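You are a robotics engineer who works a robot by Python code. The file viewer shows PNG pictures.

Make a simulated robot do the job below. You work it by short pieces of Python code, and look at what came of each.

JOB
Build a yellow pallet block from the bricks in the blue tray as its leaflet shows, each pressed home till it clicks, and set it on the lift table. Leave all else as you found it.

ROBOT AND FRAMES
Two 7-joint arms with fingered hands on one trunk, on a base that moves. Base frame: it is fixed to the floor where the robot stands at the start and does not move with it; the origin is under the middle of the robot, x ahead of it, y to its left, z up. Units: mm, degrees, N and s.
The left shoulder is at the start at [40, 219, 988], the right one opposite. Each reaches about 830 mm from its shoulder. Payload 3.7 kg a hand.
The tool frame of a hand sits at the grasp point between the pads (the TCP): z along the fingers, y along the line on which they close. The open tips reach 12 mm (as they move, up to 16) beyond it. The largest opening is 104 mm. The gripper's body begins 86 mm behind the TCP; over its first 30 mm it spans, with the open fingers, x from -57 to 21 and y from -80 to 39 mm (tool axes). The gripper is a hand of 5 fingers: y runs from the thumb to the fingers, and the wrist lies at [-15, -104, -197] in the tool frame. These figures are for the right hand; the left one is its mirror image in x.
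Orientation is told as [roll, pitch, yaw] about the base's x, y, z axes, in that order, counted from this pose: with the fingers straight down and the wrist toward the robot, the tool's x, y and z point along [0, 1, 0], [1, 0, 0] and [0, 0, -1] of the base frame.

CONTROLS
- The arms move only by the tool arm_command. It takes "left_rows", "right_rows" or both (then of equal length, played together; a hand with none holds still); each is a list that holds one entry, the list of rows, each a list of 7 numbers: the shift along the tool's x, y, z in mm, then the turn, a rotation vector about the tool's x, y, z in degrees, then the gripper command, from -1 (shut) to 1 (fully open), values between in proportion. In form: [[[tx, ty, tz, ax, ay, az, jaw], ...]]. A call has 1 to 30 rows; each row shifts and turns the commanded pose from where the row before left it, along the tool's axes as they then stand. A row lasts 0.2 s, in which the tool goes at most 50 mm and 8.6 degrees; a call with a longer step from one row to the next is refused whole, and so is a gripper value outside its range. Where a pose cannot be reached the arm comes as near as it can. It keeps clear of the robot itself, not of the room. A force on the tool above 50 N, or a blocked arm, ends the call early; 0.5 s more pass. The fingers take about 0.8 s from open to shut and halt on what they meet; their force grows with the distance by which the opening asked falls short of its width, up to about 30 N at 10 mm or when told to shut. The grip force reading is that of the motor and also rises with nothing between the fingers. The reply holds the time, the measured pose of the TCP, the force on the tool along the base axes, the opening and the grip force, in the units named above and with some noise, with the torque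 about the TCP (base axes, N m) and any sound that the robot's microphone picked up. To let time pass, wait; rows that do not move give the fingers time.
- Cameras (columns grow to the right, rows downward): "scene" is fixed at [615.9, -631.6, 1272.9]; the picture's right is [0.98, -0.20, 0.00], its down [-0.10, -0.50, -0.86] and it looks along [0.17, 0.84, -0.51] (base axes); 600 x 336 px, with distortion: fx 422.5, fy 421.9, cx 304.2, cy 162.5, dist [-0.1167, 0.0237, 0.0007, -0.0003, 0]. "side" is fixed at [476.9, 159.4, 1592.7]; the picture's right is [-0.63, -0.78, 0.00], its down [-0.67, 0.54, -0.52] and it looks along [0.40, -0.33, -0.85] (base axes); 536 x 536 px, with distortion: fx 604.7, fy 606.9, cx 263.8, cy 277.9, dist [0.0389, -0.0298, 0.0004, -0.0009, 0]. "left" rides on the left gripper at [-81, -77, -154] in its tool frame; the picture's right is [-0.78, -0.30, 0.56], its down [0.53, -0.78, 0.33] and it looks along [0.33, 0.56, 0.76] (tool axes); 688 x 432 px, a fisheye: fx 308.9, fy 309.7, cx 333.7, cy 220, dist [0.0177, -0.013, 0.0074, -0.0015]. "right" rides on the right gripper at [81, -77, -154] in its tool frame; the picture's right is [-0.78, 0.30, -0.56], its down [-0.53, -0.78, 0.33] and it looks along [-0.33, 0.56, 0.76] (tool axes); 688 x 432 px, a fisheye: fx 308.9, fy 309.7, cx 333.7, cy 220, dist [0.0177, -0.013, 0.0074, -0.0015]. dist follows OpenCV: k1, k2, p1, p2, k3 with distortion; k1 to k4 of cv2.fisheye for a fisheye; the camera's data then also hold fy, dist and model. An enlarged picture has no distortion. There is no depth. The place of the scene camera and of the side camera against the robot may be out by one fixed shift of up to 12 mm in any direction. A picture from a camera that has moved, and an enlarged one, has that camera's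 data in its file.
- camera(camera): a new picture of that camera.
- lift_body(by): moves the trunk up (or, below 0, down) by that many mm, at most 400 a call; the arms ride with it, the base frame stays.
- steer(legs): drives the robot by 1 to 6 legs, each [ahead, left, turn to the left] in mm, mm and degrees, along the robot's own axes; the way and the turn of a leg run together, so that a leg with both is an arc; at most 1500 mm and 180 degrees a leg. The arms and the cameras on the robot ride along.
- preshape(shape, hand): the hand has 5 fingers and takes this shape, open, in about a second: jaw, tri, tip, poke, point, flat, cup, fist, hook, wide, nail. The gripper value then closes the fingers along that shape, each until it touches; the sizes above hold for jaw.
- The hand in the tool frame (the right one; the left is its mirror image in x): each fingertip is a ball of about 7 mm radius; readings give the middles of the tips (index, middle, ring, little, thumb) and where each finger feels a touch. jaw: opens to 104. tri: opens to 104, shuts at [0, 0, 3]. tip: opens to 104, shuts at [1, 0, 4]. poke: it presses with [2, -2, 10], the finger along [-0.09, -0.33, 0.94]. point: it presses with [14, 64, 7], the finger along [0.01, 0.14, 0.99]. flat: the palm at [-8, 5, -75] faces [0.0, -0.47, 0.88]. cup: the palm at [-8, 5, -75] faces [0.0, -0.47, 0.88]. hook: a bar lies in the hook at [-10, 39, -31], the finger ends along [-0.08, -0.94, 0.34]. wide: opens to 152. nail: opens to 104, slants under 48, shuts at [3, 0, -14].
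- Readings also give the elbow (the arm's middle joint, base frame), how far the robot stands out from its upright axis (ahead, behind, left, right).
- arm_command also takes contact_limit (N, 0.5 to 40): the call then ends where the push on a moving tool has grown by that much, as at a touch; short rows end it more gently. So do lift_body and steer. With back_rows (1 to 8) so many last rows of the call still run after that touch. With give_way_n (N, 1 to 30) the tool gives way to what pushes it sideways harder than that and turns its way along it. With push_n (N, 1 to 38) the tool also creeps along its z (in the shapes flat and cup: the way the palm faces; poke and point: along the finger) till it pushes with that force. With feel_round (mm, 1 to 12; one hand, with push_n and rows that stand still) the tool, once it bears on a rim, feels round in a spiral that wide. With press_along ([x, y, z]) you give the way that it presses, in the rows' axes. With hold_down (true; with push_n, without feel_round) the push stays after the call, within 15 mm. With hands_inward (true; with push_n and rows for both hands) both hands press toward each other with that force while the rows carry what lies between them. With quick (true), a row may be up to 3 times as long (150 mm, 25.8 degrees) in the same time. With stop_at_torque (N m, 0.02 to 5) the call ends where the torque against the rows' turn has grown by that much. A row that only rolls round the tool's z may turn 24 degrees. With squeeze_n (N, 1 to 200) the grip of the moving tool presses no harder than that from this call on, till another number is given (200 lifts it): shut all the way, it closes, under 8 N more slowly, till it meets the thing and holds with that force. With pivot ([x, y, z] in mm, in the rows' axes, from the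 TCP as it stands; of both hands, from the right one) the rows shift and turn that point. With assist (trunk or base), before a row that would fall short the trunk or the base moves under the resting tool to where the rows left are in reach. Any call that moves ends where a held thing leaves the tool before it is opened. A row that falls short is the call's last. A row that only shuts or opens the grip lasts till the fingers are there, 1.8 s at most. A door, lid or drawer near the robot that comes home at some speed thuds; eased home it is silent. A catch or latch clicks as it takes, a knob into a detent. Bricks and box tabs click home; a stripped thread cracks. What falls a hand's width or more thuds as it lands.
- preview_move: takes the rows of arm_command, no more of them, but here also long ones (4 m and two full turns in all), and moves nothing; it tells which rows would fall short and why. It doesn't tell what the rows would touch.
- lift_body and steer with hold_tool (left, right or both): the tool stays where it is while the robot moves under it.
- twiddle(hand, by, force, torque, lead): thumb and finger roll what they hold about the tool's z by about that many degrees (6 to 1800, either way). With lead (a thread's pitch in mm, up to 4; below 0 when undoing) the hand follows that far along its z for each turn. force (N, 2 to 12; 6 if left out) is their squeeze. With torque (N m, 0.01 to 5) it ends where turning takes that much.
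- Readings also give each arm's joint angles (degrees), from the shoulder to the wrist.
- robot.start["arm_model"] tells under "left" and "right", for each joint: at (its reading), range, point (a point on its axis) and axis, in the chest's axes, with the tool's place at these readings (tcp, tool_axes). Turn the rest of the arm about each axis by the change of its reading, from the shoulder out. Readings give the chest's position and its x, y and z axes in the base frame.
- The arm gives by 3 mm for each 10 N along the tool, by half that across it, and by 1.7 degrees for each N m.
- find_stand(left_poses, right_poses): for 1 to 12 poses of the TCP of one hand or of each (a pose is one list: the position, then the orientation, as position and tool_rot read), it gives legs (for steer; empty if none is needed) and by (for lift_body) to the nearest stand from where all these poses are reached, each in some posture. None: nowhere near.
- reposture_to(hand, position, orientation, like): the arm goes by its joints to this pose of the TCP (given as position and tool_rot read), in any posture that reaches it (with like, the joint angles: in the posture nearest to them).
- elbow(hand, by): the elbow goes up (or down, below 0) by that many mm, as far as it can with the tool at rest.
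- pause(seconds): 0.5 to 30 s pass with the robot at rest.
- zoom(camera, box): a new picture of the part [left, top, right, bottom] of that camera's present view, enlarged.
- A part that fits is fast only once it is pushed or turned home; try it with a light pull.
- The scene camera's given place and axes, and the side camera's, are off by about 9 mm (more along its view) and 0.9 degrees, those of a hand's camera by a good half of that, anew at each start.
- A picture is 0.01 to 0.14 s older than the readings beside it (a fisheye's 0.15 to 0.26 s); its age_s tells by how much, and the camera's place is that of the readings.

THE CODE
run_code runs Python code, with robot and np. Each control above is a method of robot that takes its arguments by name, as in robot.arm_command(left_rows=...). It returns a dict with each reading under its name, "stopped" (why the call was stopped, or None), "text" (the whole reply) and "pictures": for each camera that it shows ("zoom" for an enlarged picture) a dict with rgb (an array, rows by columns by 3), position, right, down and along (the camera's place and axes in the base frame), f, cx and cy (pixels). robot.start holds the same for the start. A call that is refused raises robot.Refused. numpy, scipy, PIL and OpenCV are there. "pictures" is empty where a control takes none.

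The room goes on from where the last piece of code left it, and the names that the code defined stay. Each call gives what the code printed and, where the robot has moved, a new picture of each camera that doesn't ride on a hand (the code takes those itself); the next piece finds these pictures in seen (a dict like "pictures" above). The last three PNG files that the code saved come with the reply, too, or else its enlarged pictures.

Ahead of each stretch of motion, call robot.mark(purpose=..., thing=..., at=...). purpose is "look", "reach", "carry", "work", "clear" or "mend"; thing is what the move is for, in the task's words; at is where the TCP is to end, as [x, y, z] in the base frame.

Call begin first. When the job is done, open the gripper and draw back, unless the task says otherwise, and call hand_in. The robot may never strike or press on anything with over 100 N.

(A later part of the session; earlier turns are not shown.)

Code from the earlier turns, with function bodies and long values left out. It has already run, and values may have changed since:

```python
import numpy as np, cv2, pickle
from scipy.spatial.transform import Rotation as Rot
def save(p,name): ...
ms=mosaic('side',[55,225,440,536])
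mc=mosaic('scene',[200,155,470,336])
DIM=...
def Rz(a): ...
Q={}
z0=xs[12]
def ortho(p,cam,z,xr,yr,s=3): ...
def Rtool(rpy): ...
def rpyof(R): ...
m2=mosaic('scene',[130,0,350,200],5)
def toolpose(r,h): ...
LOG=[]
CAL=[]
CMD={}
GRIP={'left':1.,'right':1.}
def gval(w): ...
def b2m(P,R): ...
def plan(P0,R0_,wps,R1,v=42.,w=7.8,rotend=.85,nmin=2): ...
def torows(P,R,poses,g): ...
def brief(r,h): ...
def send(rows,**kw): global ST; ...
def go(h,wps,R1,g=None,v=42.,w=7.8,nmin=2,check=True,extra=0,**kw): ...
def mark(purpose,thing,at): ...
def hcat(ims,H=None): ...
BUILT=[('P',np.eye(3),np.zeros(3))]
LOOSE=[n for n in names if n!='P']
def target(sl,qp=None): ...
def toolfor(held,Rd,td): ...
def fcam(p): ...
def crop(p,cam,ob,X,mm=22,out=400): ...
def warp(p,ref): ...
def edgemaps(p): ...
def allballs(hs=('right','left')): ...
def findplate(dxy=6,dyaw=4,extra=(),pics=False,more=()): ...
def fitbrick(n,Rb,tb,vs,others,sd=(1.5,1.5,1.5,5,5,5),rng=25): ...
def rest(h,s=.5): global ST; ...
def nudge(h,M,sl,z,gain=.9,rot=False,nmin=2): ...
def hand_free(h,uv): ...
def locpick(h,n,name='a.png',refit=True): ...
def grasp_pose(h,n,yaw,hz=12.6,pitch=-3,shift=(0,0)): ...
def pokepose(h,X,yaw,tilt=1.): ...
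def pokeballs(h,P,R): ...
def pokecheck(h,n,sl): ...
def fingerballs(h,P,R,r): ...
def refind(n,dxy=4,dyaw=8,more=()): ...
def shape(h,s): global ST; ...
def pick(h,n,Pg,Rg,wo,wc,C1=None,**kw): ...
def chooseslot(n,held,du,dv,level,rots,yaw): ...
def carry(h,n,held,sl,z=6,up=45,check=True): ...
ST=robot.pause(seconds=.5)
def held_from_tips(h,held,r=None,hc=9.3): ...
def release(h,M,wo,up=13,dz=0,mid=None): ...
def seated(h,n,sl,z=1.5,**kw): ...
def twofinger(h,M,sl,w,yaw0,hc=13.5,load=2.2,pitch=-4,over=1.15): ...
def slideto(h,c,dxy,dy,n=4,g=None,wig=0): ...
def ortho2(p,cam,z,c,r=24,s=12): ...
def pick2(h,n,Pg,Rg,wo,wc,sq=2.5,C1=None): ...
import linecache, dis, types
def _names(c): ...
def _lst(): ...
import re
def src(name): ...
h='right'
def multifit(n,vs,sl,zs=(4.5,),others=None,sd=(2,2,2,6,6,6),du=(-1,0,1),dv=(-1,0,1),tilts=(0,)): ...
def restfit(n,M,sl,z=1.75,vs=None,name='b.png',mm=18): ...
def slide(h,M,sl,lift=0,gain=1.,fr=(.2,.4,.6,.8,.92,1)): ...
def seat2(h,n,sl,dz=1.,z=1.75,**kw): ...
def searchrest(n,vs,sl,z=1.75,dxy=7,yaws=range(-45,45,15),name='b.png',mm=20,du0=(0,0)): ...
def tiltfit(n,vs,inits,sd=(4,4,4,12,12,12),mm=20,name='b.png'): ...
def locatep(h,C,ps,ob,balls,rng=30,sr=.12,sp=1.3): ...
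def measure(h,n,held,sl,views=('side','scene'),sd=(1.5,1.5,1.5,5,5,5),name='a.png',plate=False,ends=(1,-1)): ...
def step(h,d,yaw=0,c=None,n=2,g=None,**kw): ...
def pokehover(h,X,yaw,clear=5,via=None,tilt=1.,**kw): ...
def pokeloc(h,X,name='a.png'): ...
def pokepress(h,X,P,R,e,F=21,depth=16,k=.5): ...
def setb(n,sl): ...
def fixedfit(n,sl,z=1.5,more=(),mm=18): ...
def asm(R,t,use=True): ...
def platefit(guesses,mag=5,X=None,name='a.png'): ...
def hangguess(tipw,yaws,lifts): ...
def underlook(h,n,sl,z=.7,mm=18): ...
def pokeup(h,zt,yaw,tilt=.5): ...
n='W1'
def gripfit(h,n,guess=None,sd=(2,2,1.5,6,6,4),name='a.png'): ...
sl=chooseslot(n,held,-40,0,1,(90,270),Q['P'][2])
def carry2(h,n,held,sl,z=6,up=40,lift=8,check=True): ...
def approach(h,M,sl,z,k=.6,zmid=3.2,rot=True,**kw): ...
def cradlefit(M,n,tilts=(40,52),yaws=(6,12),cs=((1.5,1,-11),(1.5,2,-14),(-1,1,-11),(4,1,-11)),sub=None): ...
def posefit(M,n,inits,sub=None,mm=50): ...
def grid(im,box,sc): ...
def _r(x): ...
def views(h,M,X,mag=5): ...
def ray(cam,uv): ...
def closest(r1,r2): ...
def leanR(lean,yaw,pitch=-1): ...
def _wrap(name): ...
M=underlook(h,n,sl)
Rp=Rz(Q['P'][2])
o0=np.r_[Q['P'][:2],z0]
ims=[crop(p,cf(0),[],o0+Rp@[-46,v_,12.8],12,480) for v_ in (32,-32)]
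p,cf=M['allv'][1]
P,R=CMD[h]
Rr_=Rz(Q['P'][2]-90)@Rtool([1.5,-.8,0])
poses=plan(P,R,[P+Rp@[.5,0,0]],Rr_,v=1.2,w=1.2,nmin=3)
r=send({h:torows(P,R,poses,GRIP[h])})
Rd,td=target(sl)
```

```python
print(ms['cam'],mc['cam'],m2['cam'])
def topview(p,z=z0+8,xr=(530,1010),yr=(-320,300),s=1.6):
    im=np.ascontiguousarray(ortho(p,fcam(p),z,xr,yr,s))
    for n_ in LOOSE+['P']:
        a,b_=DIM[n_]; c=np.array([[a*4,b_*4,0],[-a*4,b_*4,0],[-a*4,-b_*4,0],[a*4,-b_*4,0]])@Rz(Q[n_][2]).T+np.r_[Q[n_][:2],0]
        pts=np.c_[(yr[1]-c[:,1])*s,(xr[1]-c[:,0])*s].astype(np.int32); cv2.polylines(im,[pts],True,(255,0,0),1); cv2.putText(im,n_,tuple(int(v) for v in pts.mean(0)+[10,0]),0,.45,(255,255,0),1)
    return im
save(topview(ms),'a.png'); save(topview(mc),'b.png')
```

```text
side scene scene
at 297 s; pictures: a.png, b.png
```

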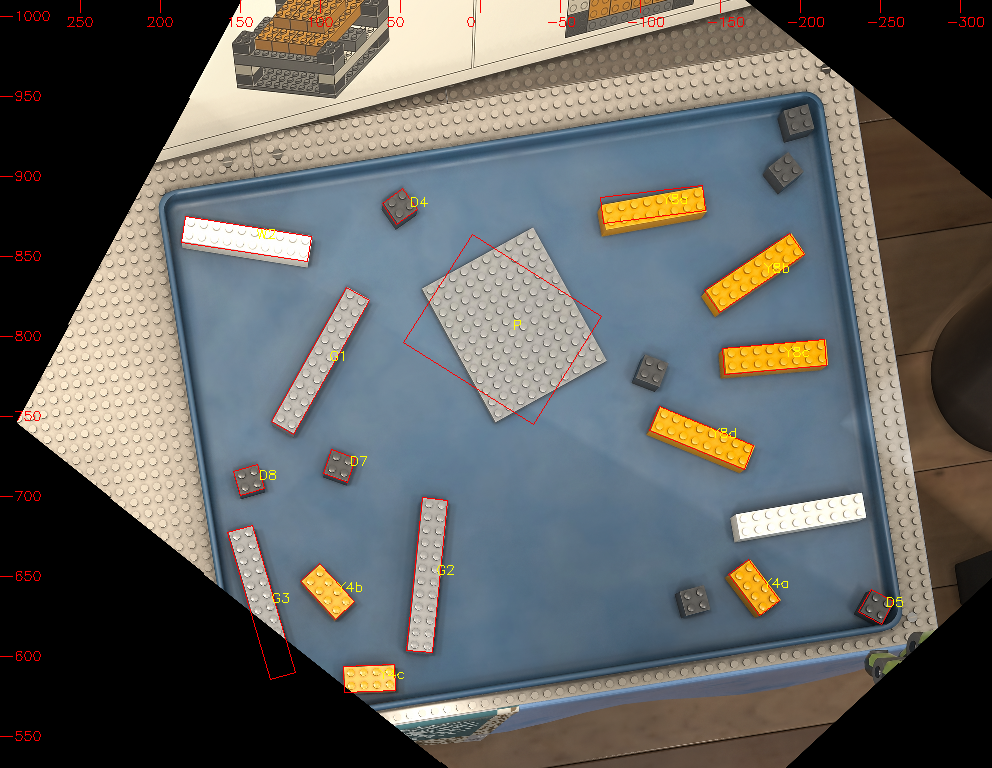

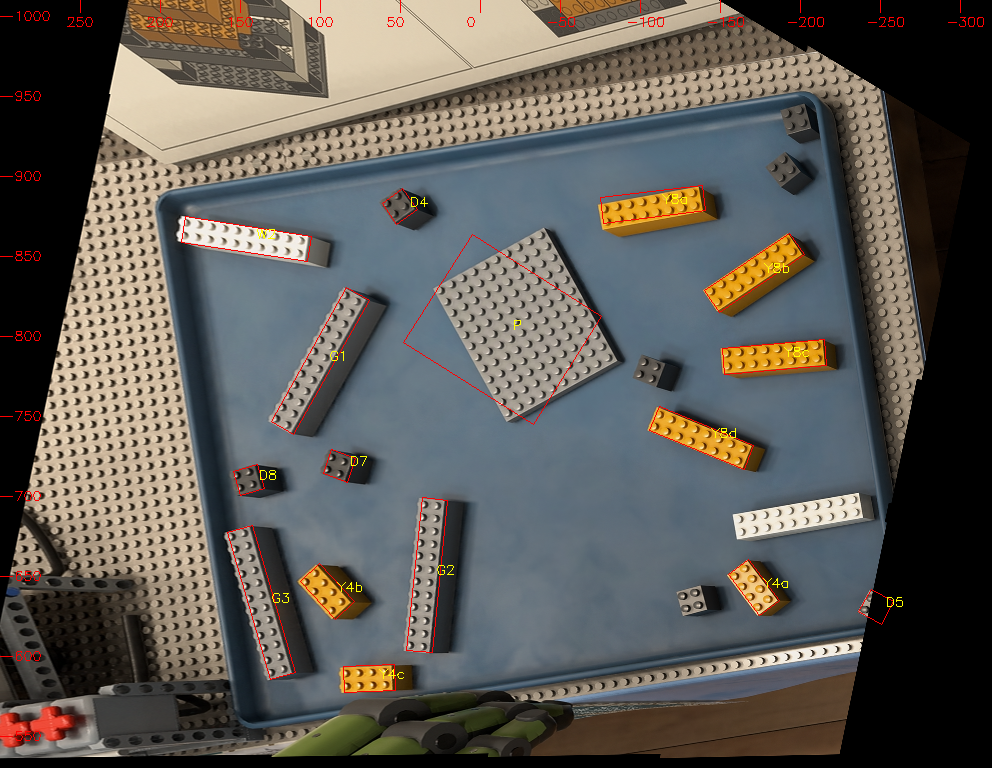

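```python
def resample(P0,R0_,poses,N):
    """pad or stretch a list of poses to N rows"""
    from scipy.spatial.transform import Slerp
    Ps=np.array([P0]+[p for p,_ in poses]); Rs=Rot.from_matrix([R0_]+[r for _,r in poses]); t=np.arange(len(Ps)); tt=np.linspace(0,t[-1],N+1)[1:]
    return [(np.array([np.interp(a,t,Ps[:,j]) for j in range(3)]),r) for a,r in zip(tt,Slerp(t,Rs)(tt).as_matrix())]
def unload(h):
    """rows that bring the commanded pose back up to where the tool is"""
    P,R=CMD[h]; Pr,_=b2m(*toolpose(ST,h)); d=Pr-P; d[:2]*=.8
    return [(P+d*.55,R),(P+d+[0,0,3],R),(P+d+[0,0,12],R)]
n='W2'; yw=Q[n][2]-90; Pg,Rg=grasp_pose(h,n,yw,hz=10.2,pitch=-2)
Ppre=np.array([835,118,z0+62]); pr=unload(h); pr+=plan(*pr[-1],[pr[-1][0]+[0,5,30],Ppre+[-10,-30,8],Ppre],Rg)
CMD['left']=b2m(*toolpose(ST,'left')); PL,RL=CMD['left']; pl=plan(PL,RL,[PL+[-10,30,50],np.array([610,340,1095.])],Rtool([0,0,0]),v=35)
N=max(len(pr),len(pl)); pl=resample(PL,RL,pl,N); pr=pr+[pr[-1]]*(N-len(pr))
rows={'right':torows(*CMD[h],pr,GRIP[h]),'left':torows(PL,RL,pl,1.)}
pv=robot.preview_move(right_rows=[rows['right']],left_rows=[rows['left']])['text']; print(N,pv[:200]); assert pv.startswith('every')
mark('reach','white 2x10 brick (second)',Pg)
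r=send(rows); CMD[h]=pr[-1]; CMD['left']=pl[-1]
shape(h,'tri')
r=go(h,[Pg+[-3,-3,40],Pg+[0,0,14]],Rg,[gval(60),gval(35)]+[gval(25)]*30 if False else gval(25),v=14); rest(h)
findplate(2,2); refind(n,3,3); cmd=CMD[h]; C1=locpick(h,n); e=CMD[h][0]-cmd[0]
```

```text
10 every row is in reach
left fingertips at the last pose, as now bent (base frame): [[659.0, 330.0, 1091.0], [660.0, 347.0, 1090.0], [661.0, 364.0, 1094.0], [658.0, 379.0, 1113.0], [542.0, 336.0, 1092.0
right t 300.0 stop None pos [834.34 115.9  821.55] rot [0.1, -1.8, -8.8] F [0.4, 0.0, 0.3] w 46.8 gf 0.0 tips [-0.3, 31.2, 3.9] [-0.1, -32.3, 3.2] elb [644.8, -168.1, 1066.1]
    ["left joints allow a turn about the tool's z of: [110.0, -130.0]", "right joints allow a turn about the tool's z of: [40.0, -120.0]"]
left t 300.0 stop None pos [ 610.29  339.66 1095.7 ] rot [0.2, 0.1, 0.0] F [-0.1, 0.1, -0.1] w 103.9 gf 0.1 tips [-5.5, 58.1, 3.6] [0.6, -58.9, 2.0] elb [341.2, 515.8, 1105.5]
    ["left joints allow a turn about the tool's z of: [110.0, -130.0]", "right joints allow a turn about the tool's z of: [40.0, -120.0]"]
right t 300.9 stop None pos [834.24 115.9  821.55] rot [0.1, -1.8, -8.8] F [0.1, 0.7, 0.1] w 96.4 gf 0.2 tips [8.7, 54.5, 4.4] [-0.6, -58.9, 2.0] elb [644.8, -168.1, 1066.1]
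right t 303.2 stop None pos [859.04 144.9  782.85] rot [-0.1, -2.2, -8.8] F [0.0, 0.5, 0.0] w 23.8 gf 0.0 tips [8.5, 13.0, 1.9] [1.2, -9.9, -0.1] elb [624.6, -126.4, 1023.2]
    ["right joints allow a turn about the tool's z of: [20.0, -100.0]"]
plate [802.78 -14.06  57.02] moved [-1.3   0.17 -0.42] inl 0.75 2624
W2 [861.75 148.19  81.08] moved [1.33 2.32 0.01] 0.81 558
tool [858.06 146.18 782.34] [-0.02 -2.17 -8.78] err [-2.24  0.29  1.81] inl 0.73 [] [  1 -10] reading-vision [ 1.07 -1.38  0.5 ]
at 304 s; pictures: scene, side, a.png
```

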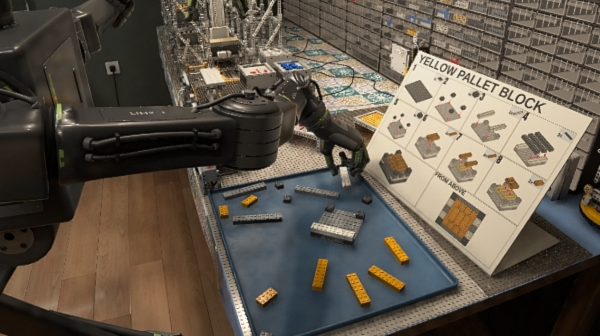

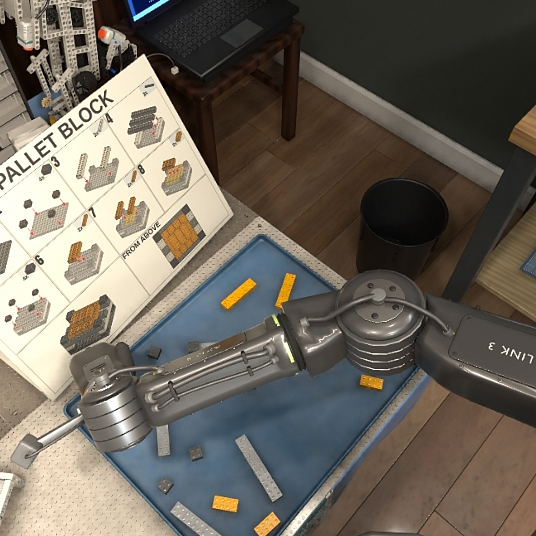

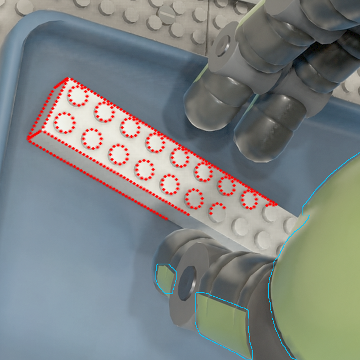

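```python
print(ST['right_fingertips'])
CMD[h]=(cmd[0]+.7*e,cmd[1]); Pg,Rg=grasp_pose(h,n,Q[n][2]-90,hz=10.8,pitch=-2,shift=(.5,0))
r=pick2(h,n,Pg,Rg,25,8,sq=6); rest(h); brief(ST,h); print(ST['right_fingertips'])
held=gripfit(h,n)
```

```text
[[8.0, 18.2, 3.8], [-9.4, 18.9, 3.5], [-24.9, -7.1, -56.9], [-35.7, -8.2, -61.7], [0.1, -20.2, 3.5]]
right t 306.6 stop None pos [860.94 147.59 768.65] rot [0.1, -2.0, -8.7] F [-1.8, 0.3, 6.2] w 11.2 gf 6.5 tips [9.5, 12.2, 4.3] [0.2, -15.5, 2.5] elb [617.3, -116.8, 1014.4]
    ['left_mean force: [0.06, 0.23, -0.01]', 'right_mean force: [-2.29, 0.19, 5.33]', 'right_touch: [[8.0, 5.3, 4.0], [-9.1, 6.1, 3.8], -, -, [1.3, -14.4, 7.8]]', "right joints allow a turn about the tool's z of: [10.0, -100.0]"]
right t 307.1 stop None pos [860.94 147.59 768.65] rot [0.1, -1.9, -8.7] F [-1.9, -0.4, 5.1] w 11.1 gf 6.1 tips [9.5, 12.2, 4.3] [0.2, -15.5, 2.5] elb [617.3, -116.8, 1014.4]
    ['left_mean force: [-0.39, 0.09, -0.02]', 'right_mean force: [-2.25, 0.11, 5.16]', 'right_touch: [[7.9, 5.8, 4.3], [-9.0, 7.1, 4.1], -, -, [0.8, -13.9, 8.2]]']
[[9.5, 12.2, 4.3], [-9.2, 12.4, 4.1], [-24.7, -6.0, -64.0], [-36.9, -6.3, -70.3], [0.2, -15.5, 2.5]]
brick moved [-2.44  0.02  0.3  -0.01 -0.61  1.44] hand [-3.02  0.46 -1.9 ] 0.73 [(101, 309), (70, 353), (384, 405)]
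   tips in brick [array([  8.93, -11.19,   6.11]), array([ -9.77, -11.01,   6.32]), array([ 0.19, 16.73,  7.27])]
at 307 s; pictures: scene, side, a.png
```

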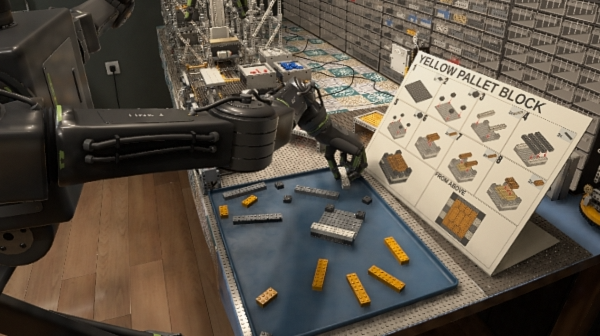

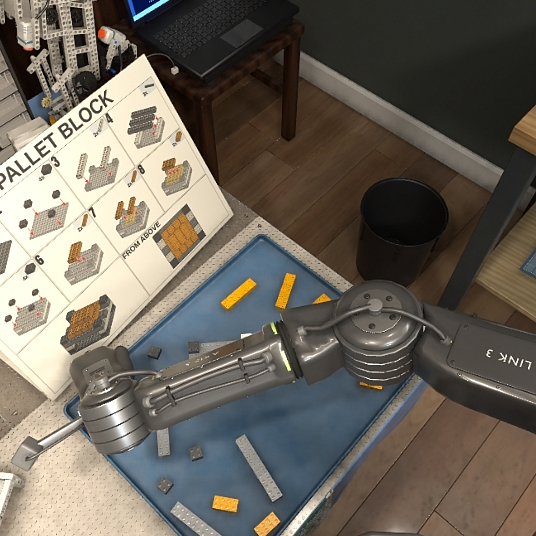

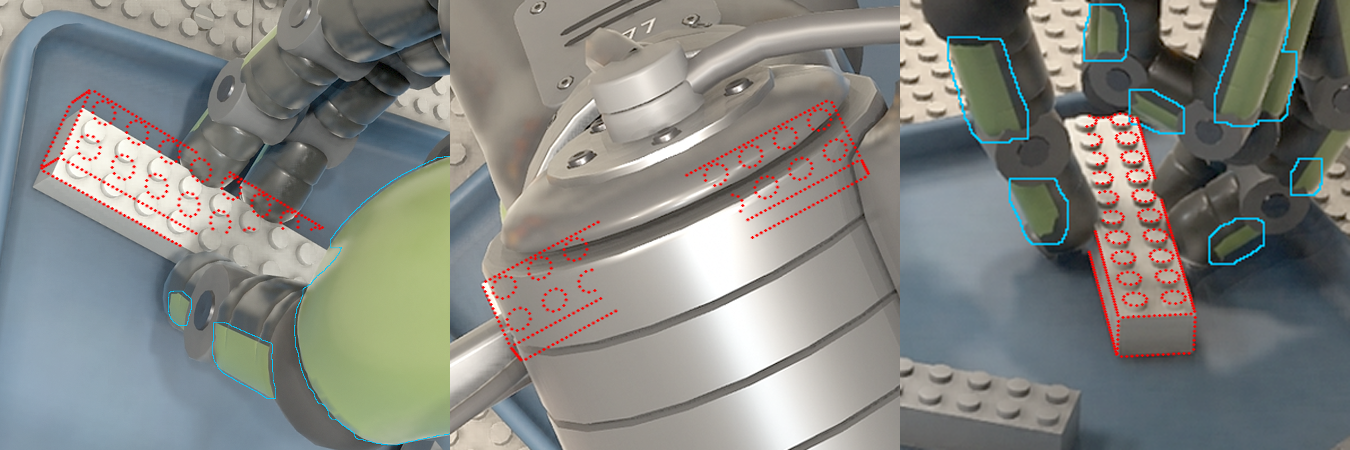

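```python
Pr,Rr=b2m(*toolpose(ST,h)); Rb=Rz(Q[n][2]+1.4); held=(Rr.T@Rb,np.array([0.,-1.5,12.5])); LOOSE.remove(n)
sl=chooseslot(n,held,40,0,1,(90,270),Q['P'][2])
mark('carry','white 2x10 brick (second)',toolfor(held,*target(sl))[0])
r=carry2(h,n,held,sl,z=6.5,up=36)
M=measure(h,n,held,sl,sd=(2,2,2,5,5,5),plate=(2,2))
```

```text
right t 310.0 stop None pos [825.64  19.77 788.2 ] rot [-0.2, -1.7, 55.8] F [0.0, -0.1, 0.1] w 11.1 gf 5.9 tips [9.5, 12.2, 4.3] [0.2, -13.9, 2.5] elb [627.3, -339.2, 1033.4]
    ['right_touch: [[9.3, 7.7, 4.0], [-8.8, 7.0, 3.8], -, -, [-0.2, -8.1, 4.2]]', "right joints allow a turn about the tool's z of: [160.0, -80.0]"]
plate [802.85 -14.11  57.06] moved [ 0.07 -0.04  0.04] inl 0.8 2734
tool [825.22  20.32 788.25] [-0.27 -1.64 55.85] err [ 0.04 -0.05  0.08] read-vis [ 0.42 -0.75 -0.06] inl 0.61 1749 [0.09 0.1  0.08]
brick off (u,v,z) [-0.07 -0.73  5.54] rot [-1.47  2.1   0.15] (plate axes) inl 0.76 [('right', 238, 299), ('right', 114, 299), ('side', 319, 474), ('scene', 215, 379)] sd [0.03 0.02 0.04 0.11 0.1  0.05] slip [ 0.55 -0.16 -1.05 -2.12  0.03  0.27]
   tips in brick [array([  9.6 , -13.31,  10.33]), array([ 0.94, 13.07, 10.24])] F [-0.05, -0.21, -0.34]
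at 311 s; pictures: scene, side, a.png
```

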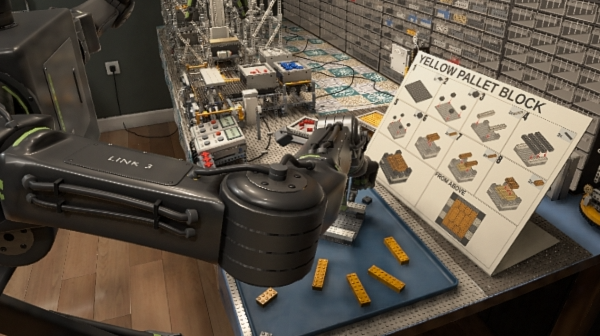

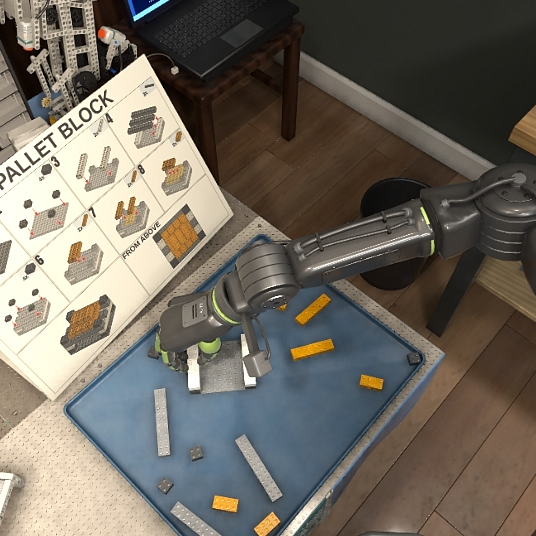

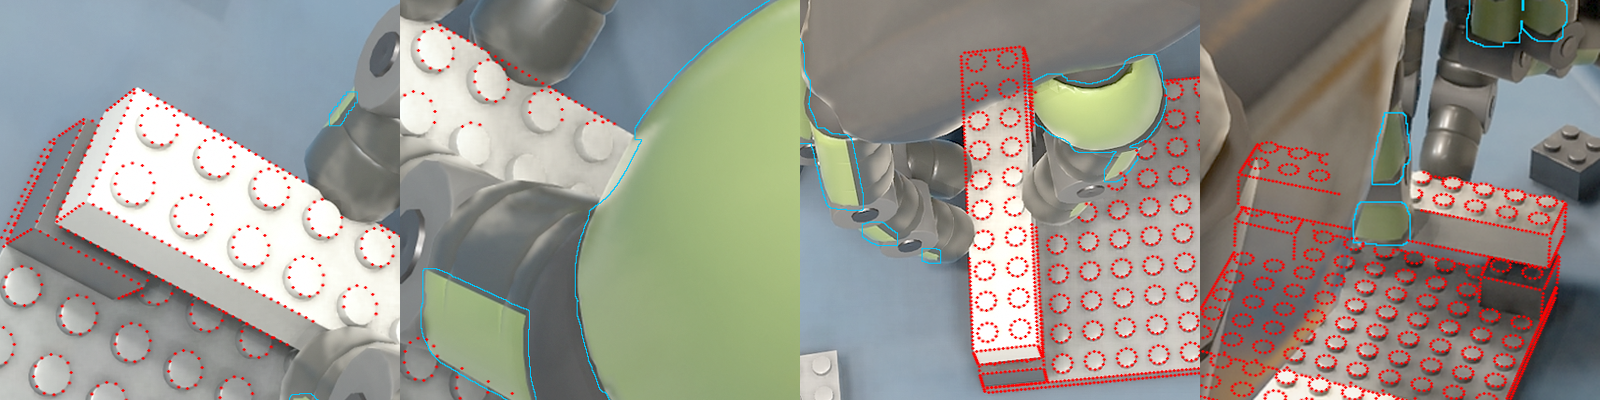

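```python
r=approach(h,M,sl,.4,k=.6)
M=measure(h,n,M['held'],sl,sd=(1.5,1.5,1.5,3,3,3),plate=(1.5,1.5))
```

```text
right t 312.0 stop None pos [824.94  18.27 784.  ] rot [1.5, -3.9, 55.6] F [0.6, 0.2, 1.6] w 11.1 gf 5.8 tips [9.5, 12.2, 4.3] [0.2, -13.9, 2.5] elb [624.4, -345.9, 1030.2]
    ['right_touch: [[9.4, 6.3, 4.1], [-8.2, 7.1, 4.5], -, -, [-0.8, -9.5, 3.6]]', "right joints allow a turn about the tool's z of: [160.0, -80.0]"]
plate [802.85 -14.13  57.06] moved [ 0.   -0.02  0.  ] inl 0.78 2716
tool [824.85  19.49 784.01] [ 1.44 -3.82 55.81] err [ 0.19 -0.68  0.85] read-vis [-0.11 -1.32 -0.02] inl 0.6 1639 [0.09 0.1  0.08]
brick off (u,v,z) [-0.44 -0.56  1.62] rot [-0.37 -0.22  0.22] (plate axes) inl 0.78 [('right', 231, 299), ('right', 117, 299), ('side', 291, 417), ('scene', 234, 379)] sd [0.03 0.02 0.04 0.12 0.1  0.05] slip [ 0.02 -0.04  0.37 -0.22 -0.52 -0.01]
   tips in brick [array([  9.59, -13.34,  10.04]), array([ 0.92, 13.04,  9.91])] F [0.56, 0.06, 1.05]
at 312 s; pictures: scene, side, a.png
```

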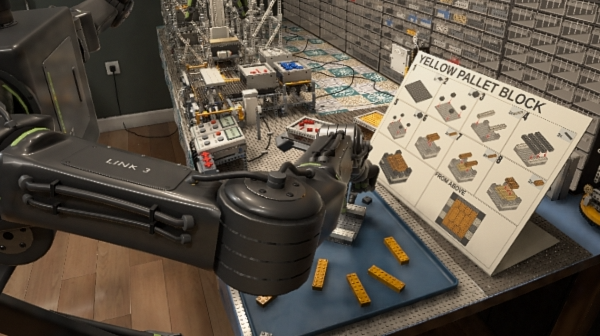

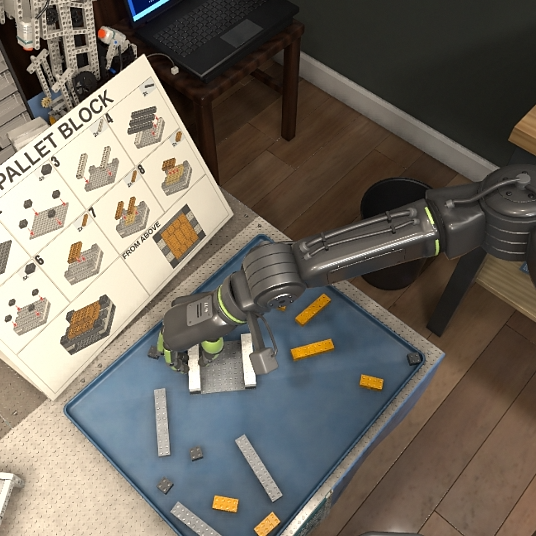

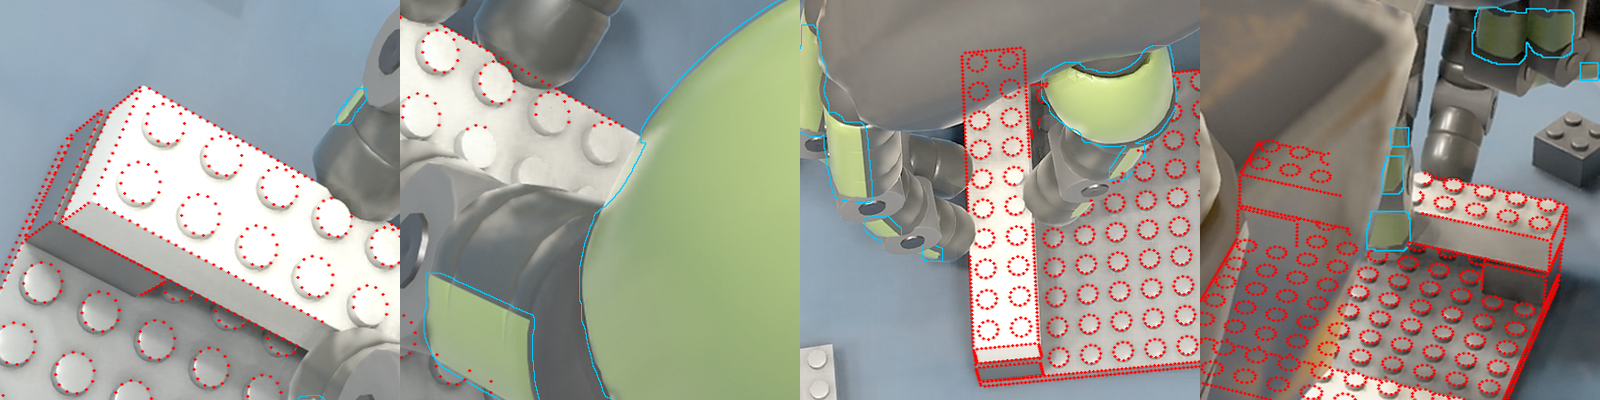

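```python
step(h,[1.0,1.25,-.3],n=3)
M=measure(h,n,M['held'],sl,sd=(1.5,1.5,1.5,3,3,3),plate=(2,2))
```

```text
right t 313.3 stop None pos [825.64  19.47 784.5 ] rot [1.6, -3.8, 55.7] F [1.2, -1.5, 1.2] w 11.2 gf 5.9 tips [9.5, 12.2, 4.3] [0.2, -13.9, 2.5] elb [622.6, -343.5, 1034.0]
    ['right_touch: [[8.5, 7.8, 4.7], [-7.7, 6.8, 3.8], -, -, [0.1, -8.9, 4.4]]', "right joints allow a turn about the tool's z of: [160.0, -80.0]"]
plate [802.92 -14.06  57.37] moved [0.07 0.07 0.31] inl 0.77 2674
tool [824.57  20.4  783.91] [ 1.5  -3.73 55.84] err [ 0.41 -1.3   1.05] read-vis [ 0.97 -0.62  0.69] inl 0.59 1588 [0.1  0.1  0.09]
brick off (u,v,z) [-0.05 -0.05  1.39] rot [-0.34 -0.12 -0.17] (plate axes) inl 0.81 [('right', 236, 297), ('right', 116, 297), ('side', 291, 416), ('scene', 225, 379)] sd [0.03 0.02 0.04 0.11 0.09 0.05] slip [-0.03 -0.11 -0.12 -0.03 -0.01 -0.11]
   tips in brick [array([  9.65, -13.43,  10.17]), array([ 0.93, 12.93, 10.02])] F [0.62, -0.57, 0.57]
at 314 s; pictures: scene, side, a.png
```

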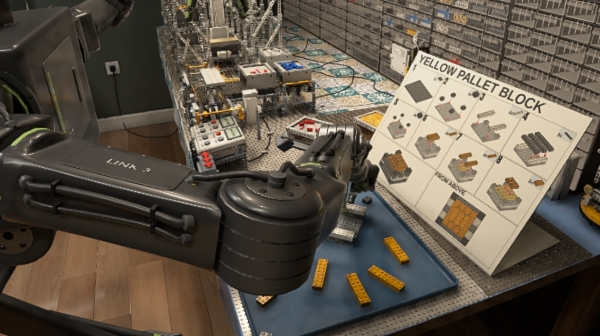

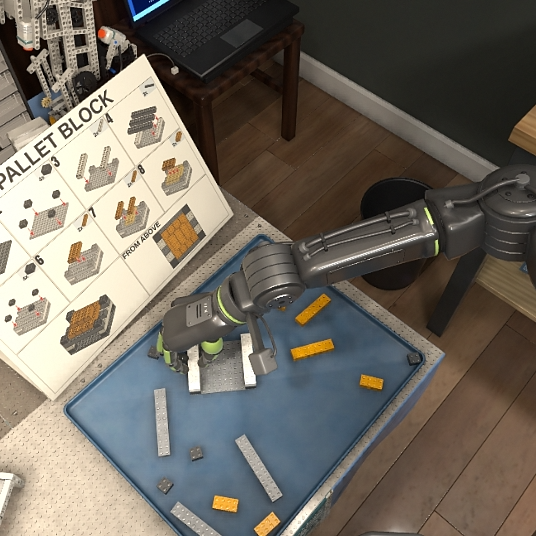

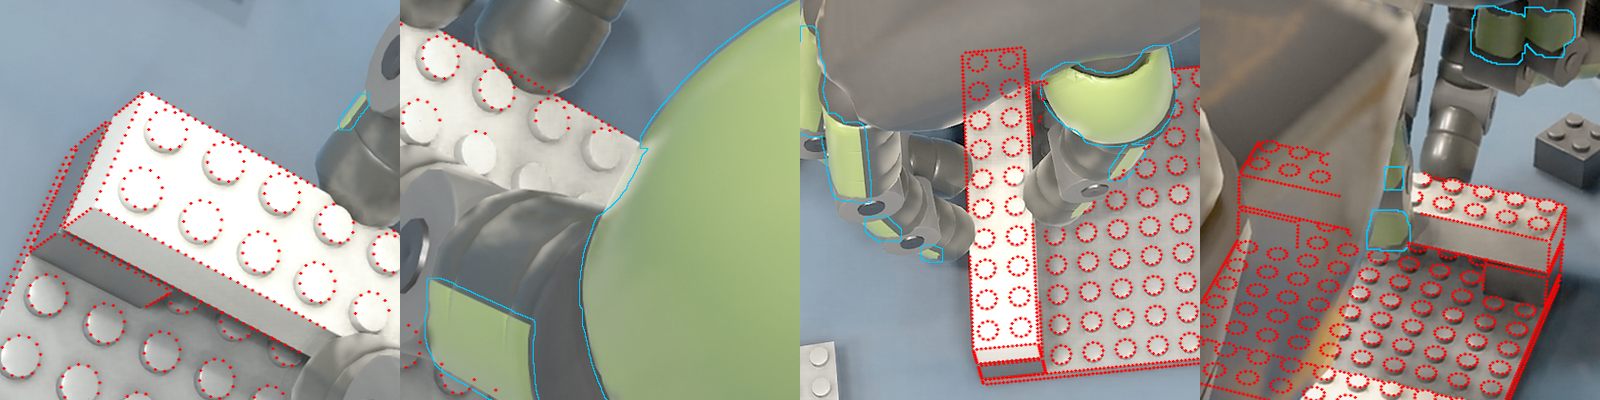

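```python
CAL.append((h,*toolpose(ST,h),M['C'],1.)); Rd,td=target(sl); Rp=Rz(Q['P'][2])
P,R=CMD[h]
def presspose(sl,yaw,hc=16,pitch=.85,z=1.4,shift=(0,0)):
    Rt=Rz(yaw)@Rtool([0,pitch,0]); return target(sl)[1]+Rz(Q['P'][2])@np.r_[shift,z+9.6+hc]-Rt@[.2,-.3,3.5],Rt
Pt,Rt=presspose(sl,Q['P'][2]-90)
mark('clear','white 2x10 brick (second)',Pt+[0,0,18])
poses=[(P,R),(P+[0,0,1.5],R),(P+[0,0,9],R),(P+[0,0,18],R)]; poses+=plan(poses[-1][0],R,[Pt+[0,0,18]],Rt,v=8,w=8.4)
r=send({h:torows(P,R,poses,[gval(22)]+[gval(30)]*3+[gval(40)]*(len(poses)-4))},squeeze_n=200); CMD[h]=poses[-1]
shape(h,'tip')
mark('work','white 2x10 brick (second)',Pt-[0,0,8])
r=go(h,[Pt],Rt,gval(47),v=6,nmin=4); rest(h,.8)
M=seat2(h,n,sl,dz=0,z=1.4,plate=(2,2)); print(ST['right_fingertips'])
```

```text
right t 318.2 stop None pos [825.82  17.19 818.8 ] rot [-0.1, 0.8, -32.8] F [-0.1, 0.8, 0.1] w 38.9 gf 0.0 tips [9.2, 27.2, 4.7] [0.0, -28.2, 3.2] elb [644.0, -228.6, 1021.0]
    ["right joints allow a turn about the tool's z of: [70.0, -170.0]"]
right t 319.1 stop None pos [825.82  17.49 818.8 ] rot [-0.2, 0.8, -32.7] F [-0.6, 0.3, -0.1] w 95.6 gf 0.0 tips [0.4, 57.0, 3.5] [0.3, -58.2, 1.7] elb [644.0, -228.6, 1021.0]
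right t 321.0 stop None pos [823.73  18.58 800.29] rot [-0.2, 0.8, -32.7] F [-0.2, 0.1, 0.0] w 45.6 gf 0.0 tips [0.2, 28.3, 3.7] [-0.6, -31.0, 3.3] elb [640.4, -228.9, 1018.8]
    ["right joints allow a turn about the tool's z of: [60.0, -170.0]"]
plate [802.86 -14.02  57.38] moved [-0.06  0.04  0.01] inl 0.76 2563
tool [824.23  18.32 800.63] [ -0.22   0.69 -32.63] err [-0.45 -0.95  1.01] read-vis [-0.5   0.26 -0.34] inl 0.73 1674 [0.13 0.12 0.12]
brick off (u,v,z) [0.09 0.06 1.43] rot [ 0.07 -0.38  0.02] (plate axes) inl 0.83 [('right', 286, 470), ('right', 308, 470), ('scene', 450, 482)] sd [0.01 0.02 0.02 0.1  0.07 0.03] slip [ 0.36  1.19 -0.97  0.62 -0.12  0.02]
   tips in brick [array([-30.64,   1.39,  25.86]), array([30.45,  1.76, 27.12])] F [-0.14, -0.29, 0.07]
[[-0.2, 30.1, 3.9], [-9.1, -4.3, -45.9], [-25.3, -7.1, -54.9], [-35.4, -7.4, -61.0], [-0.6, -31.0, 3.3]]
at 322 s; pictures: scene, side, a.png
```

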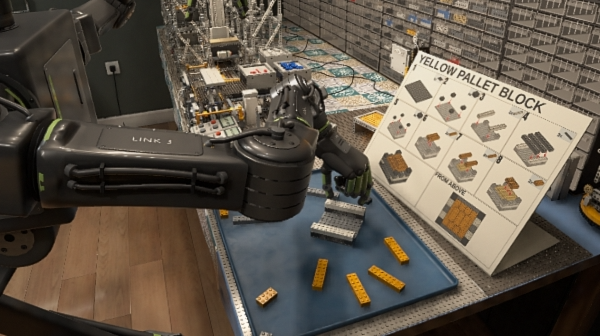

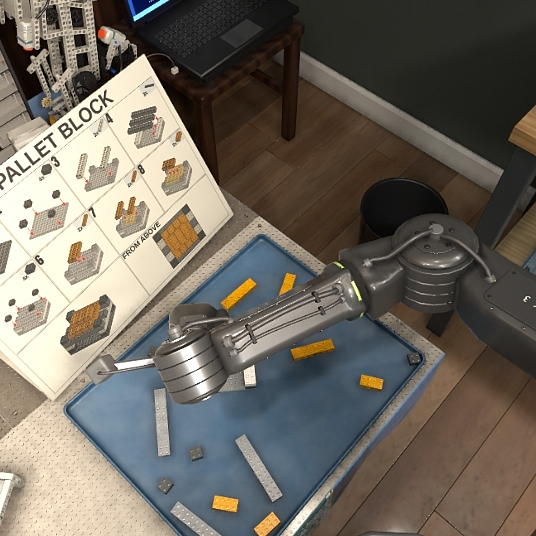

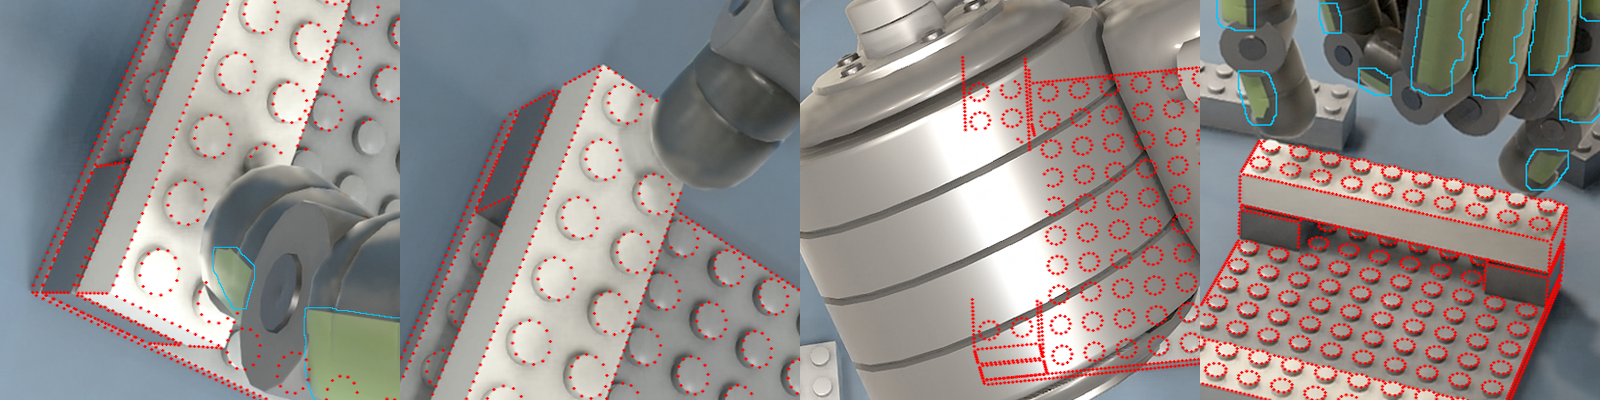

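```python
SH={'right':np.array([342,-232.]),'left':np.array([314,202.])}
def press2(h,M,F=35,k=.75,aim=(0,0),comp=.1,pitch=None):
    P,R=CMD[h]; ti,tt=[M['P']+M['R']@np.array(ST[h+'_fingertips'][i]) for i in (0,4)]; mid=(ti+tt)/2
    c=M['tb']+M['Rb']@[0,0,9.6]+Rz(Q['P'][2])@np.r_[aim,0]; e=M['P']-P
    d=np.r_[(c-mid)[:2],c[2]+10.2-mid[2]]+(1-k)*e; P1=P+d; rad=P1[:2]-SH[h]; rad=np.r_[rad/np.linalg.norm(rad),0]
    R1=R if pitch is None else Rz(rpyof(R)[2])@Rtool([0,pitch,0])
    D=F/1.42; poses=[(P+d*[.8,.8,.45],R1),(P1+[0,0,1],R1)]+[(P1-[0,0,z]-rad*comp*1.42*z,R1) for z in np.linspace(0,D,int(np.ceil(D/4.2))+1)[1:]]
    r=send({h:torows(P,R,poses,GRIP[h])}); CMD[h]=poses[-1] if not r['stopped'] else b2m(*toolpose(r,h)); Rp=Rz(Q['P'][2])
    print('F uvz',np.array(r[h+'_contact_force'])@Rp,'T',np.array(r[h+'_ft_torque'])@Rp); return 'click' in r['text']
def rock(h,seq,dz=0):
    """seq: (roll,pitch,du,dv) offsets from the present commanded pose"""
    P,R=CMD[h]; Rp=Rz(Q['P'][2]); y=rpyof(R)[2]
    poses=[(P+Rp@[a,b_,-dz],Rz(y)@Rot.from_euler('xy',[ro,pi],degrees=True).as_matrix()@Rz(-y)@R) for ro,pi,a,b_ in seq]
    r=send({h:torows(P,R,poses,GRIP[h])}); CMD[h]=poses[-1]
    print('F uvz',np.array(r[h+'_contact_force'])@Rp,'T',np.array(r[h+'_ft_torque'])@Rp); return 'click' in r['text']
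ck=press2(h,M)
```

```text
right t 323.9 stop None pos [825.73  20.98 790.89] rot [1.1, 0.7, -32.7] F [2.3, 1.0, 37.0] w 46.8 gf 0.1 tips [-0.8, 30.5, 3.8] [0.2, -30.2, 2.8] elb [641.3, -226.2, 1007.2]
    ['right_touch: [[1.3, 32.7, 11.6], -, -, -, [1.0, -32.7, 10.5]]', "right joints allow a turn about the tool's z of: [60.0, -170.0]"]
F uvz [ 2.08 -1.4  37.  ] T [ 0.51 -0.08  0.01]
at 324 s; pictures: scene, side
```

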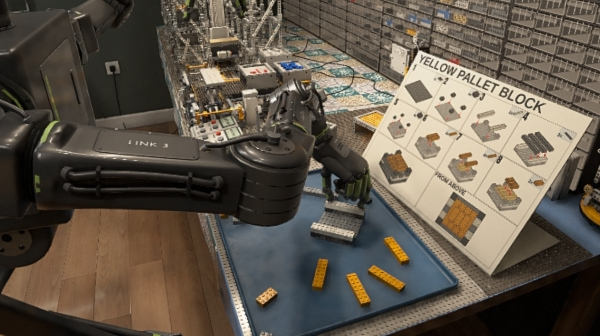

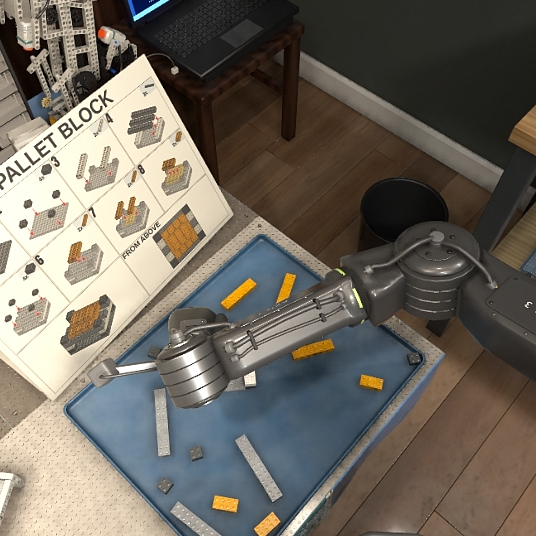

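```python
ck=rock(h,[(0,1.1,.1,0),(0,2.2,.3,-.2),(0,3.2,.5,-.3)])
```

```text
right t 325.0 stop None pos [828.74  19.48 790.9 ] rot [1.5, 2.3, -32.8] F [1.5, -1.2, 38.4] w 46.8 gf 0.0 tips [-0.3, 27.2, 3.6] [-0.2, -32.6, 4.1] elb [640.0, -229.9, 1011.2]
    ['right_touch: [[2.0, 29.8, 10.6], -, -, -, [1.1, -37.3, 11.7]]', "right joints allow a turn about the tool's z of: [60.0, -160.0]"]
F uvz [-0.2  -1.91 38.4 ] T [-0.66 -0.07 -0.08]
at 325 s; pictures: scene, side
```

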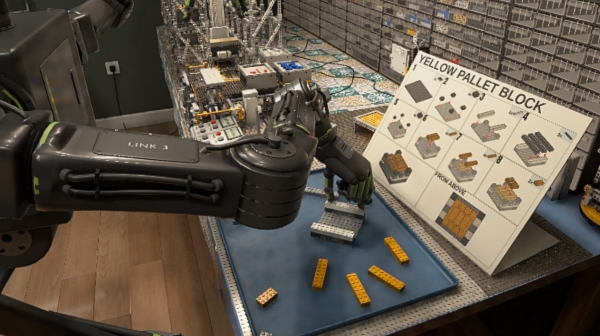

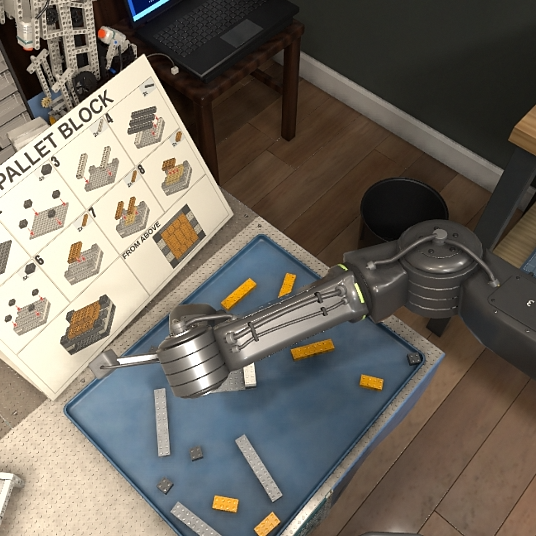

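```python
ck=rock(h,[(0,-1.1,0,0),(0,-2.2,0,0),(0,-3.2,0,0)])
if not ck: M=underlook(h,n,sl)
```

```text
right t 326.1 stop None pos [826.53  21.78 792.99] rot [1.4, 0.4, -32.7] F [-2.0, 0.5, 39.0] w 46.5 gf 0.0 tips [0.6, 30.8, 4.8] [-0.2, -30.9, 3.2] elb [639.2, -228.5, 1007.0]
    ['right_touch: [[1.9, 33.1, 12.1], -, -, -, [1.4, -33.8, 11.4]]', "right joints allow a turn about the tool's z of: [60.0, -160.0]"]
F uvz [-0.66  1.95 39.  ] T [ 0.37 -0.11 -0.08]
Traceback (most recent call last):
  File "code202", line 2, in <module>
    if not ck: M=underlook(h,n,sl)
                 ~~~~~~~~~^^^^^^^^
  File "code149", line 3, in underlook
    Rd,td=target(sl); findplate(1.5,1.5,extra=[(n,Rd,td,False)]); Rd,td=target(sl)
                      ~~~~~~~~~^^^^^^^^^^^^^^^^^^^^^^^^^^^^^^^^^
TypeError: unsupported operand type(s) for /: 'dict' and 'float'
at 326 s; pictures: scene, side, 1165_zoom.png, 1166_zoom.png
```

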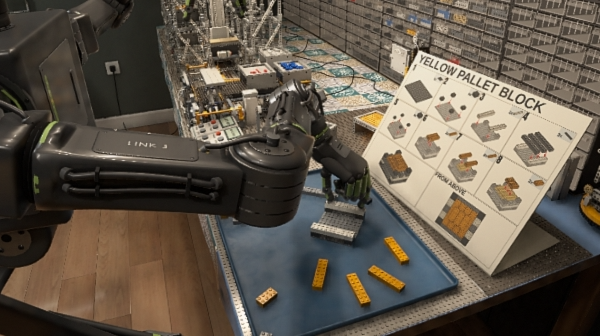

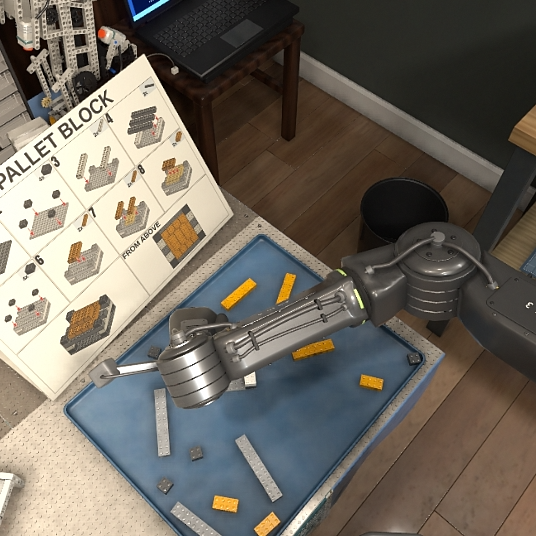

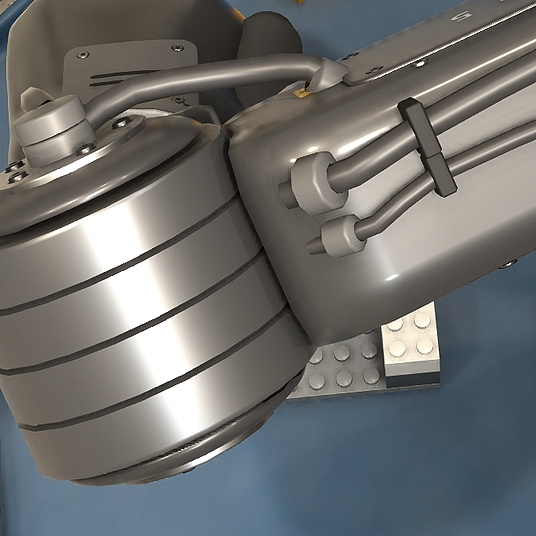

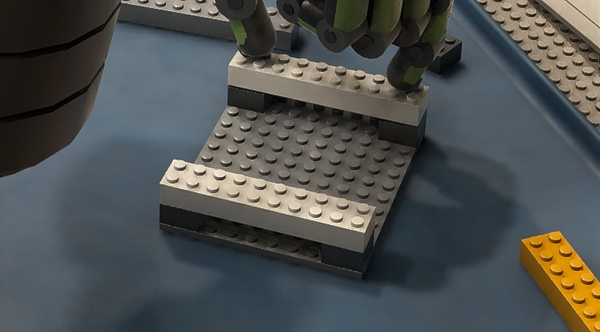

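```python
SHLD=SH
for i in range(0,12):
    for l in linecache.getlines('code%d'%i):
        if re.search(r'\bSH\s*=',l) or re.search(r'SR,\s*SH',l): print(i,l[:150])
def integrate(P,R,rows):
    for r_ in rows: P=P+R@np.array(r_[:3]); R=R@Rot.from_rotvec(r_[3:6],degrees=True).as_matrix()
    return P,R
P,R=Pt,Rt
for rows,kw,r_ in LOG[-3:]: P,R=integrate(P,R,rows['right'])
CMD[h]=(P,R); print(P,rpyof(R))
```

```text
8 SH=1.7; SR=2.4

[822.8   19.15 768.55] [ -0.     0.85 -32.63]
at 326 s; pictures: none, as the robot has not moved
```

```python
SH=1.7
def press2(h,M,F=35,k=.75,aim=(0,0),comp=.1,pitch=None):
    P,R=CMD[h]; ti,tt=[M['P']+M['R']@np.array(ST[h+'_fingertips'][i]) for i in (0,4)]; mid=(ti+tt)/2
    c=M['tb']+M['Rb']@[0,0,9.6]+Rz(Q['P'][2])@np.r_[aim,0]; e=M['P']-P
    d=np.r_[(c-mid)[:2],c[2]+10.2-mid[2]]+(1-k)*e; P1=P+d; rad=P1[:2]-SHLD[h]; rad=np.r_[rad/np.linalg.norm(rad),0]
    R1=R if pitch is None else Rz(rpyof(R)[2])@Rtool([0,pitch,0])
    D=F/1.42; poses=[(P+d*[.8,.8,.45],R1),(P1+[0,0,1],R1)]+[(P1-[0,0,z]-rad*comp*1.42*z,R1) for z in np.linspace(0,D,int(np.ceil(D/4.2))+1)[1:]]
    r=send({h:torows(P,R,poses,GRIP[h])}); CMD[h]=poses[-1] if not r['stopped'] else b2m(*toolpose(r,h)); Rp=Rz(Q['P'][2])
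    print('F uvz',np.array(r[h+'_contact_force'])@Rp,'T',np.array(r[h+'_ft_torque'])@Rp); return 'click' in r['text']
def underlook(h,n,sl,z=.3,mm=12):
    cmd=CMD[h]; keep=list(BUILT)
    try:
        Pr,Rr=b2m(*toolpose(ST,h)); CMD[h]=(Pr,Rr); BUILT[:]=[b for b in BUILT if b[0]!=n]
        Rd,td=target(sl); findplate(1.5,1.5,extra=[(n,Rd,td,False)]); Rd,td=target(sl)
        M=measure(h,n,(Rr.T@Rd,(td+[0,0,z]-Pr)@Rr),sl,sd=(1,1,1.5,3,3,3))
    finally: CMD[h]=cmd; BUILT[:]=keep
    L=max(DIM[n])*4-8; ims=[]; hv=[v for v in M['allv'] if v[0]['cam']==h]; p,cf=M['allv'][-1]
    if L>0:
        ims=[hcat([crop(p,cf(0),[],td+Rd[:,0]*s*L,mm+2,450) for s in (1,-1)]),hcat([crop(hv[min(i,len(hv)-1)][0],hv[min(i,len(hv)-1)][1](0),[],td+Rd[:,0]*s*L+[0,0,2],mm+2,450) for i,s in enumerate((1,-1))])]
        save(np.vstack(ims),'b.png')
    else: save(hcat([crop(p,cf(0),[],td+[0,0,4],16,450) for p,cf in M['allv']]),'b.png')
    return M
M=underlook(h,n,sl)
```

```text
plate [802.8  -14.06  57.39] moved [-0.07 -0.04  0.01] inl 0.78 2367
tool [825.33  21.68 792.32] [  1.47   0.24 -32.62] err [-1.2  -0.1  -0.67] read-vis [1.2  0.1  0.67] inl 0.79 1479 [0.11 0.11 0.12]
brick off (u,v,z) [-0.01  0.02  0.5 ] rot [-0.1   4.13 -0.  ] (plate axes) inl 0.83 [('right', 223, 401), ('right', 282, 401), ('scene', 418, 439)] sd [0.01 0.02 0.02 0.1  0.08 0.03] slip [ 1.31  0.4   0.86 -3.53  2.28 -0.04]
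   tips in brick [array([-30.56,  -1.69,  17.9 ]), array([31.13, -0.73, 19.78])] F None
at 326 s; pictures: a.png, b.png
```

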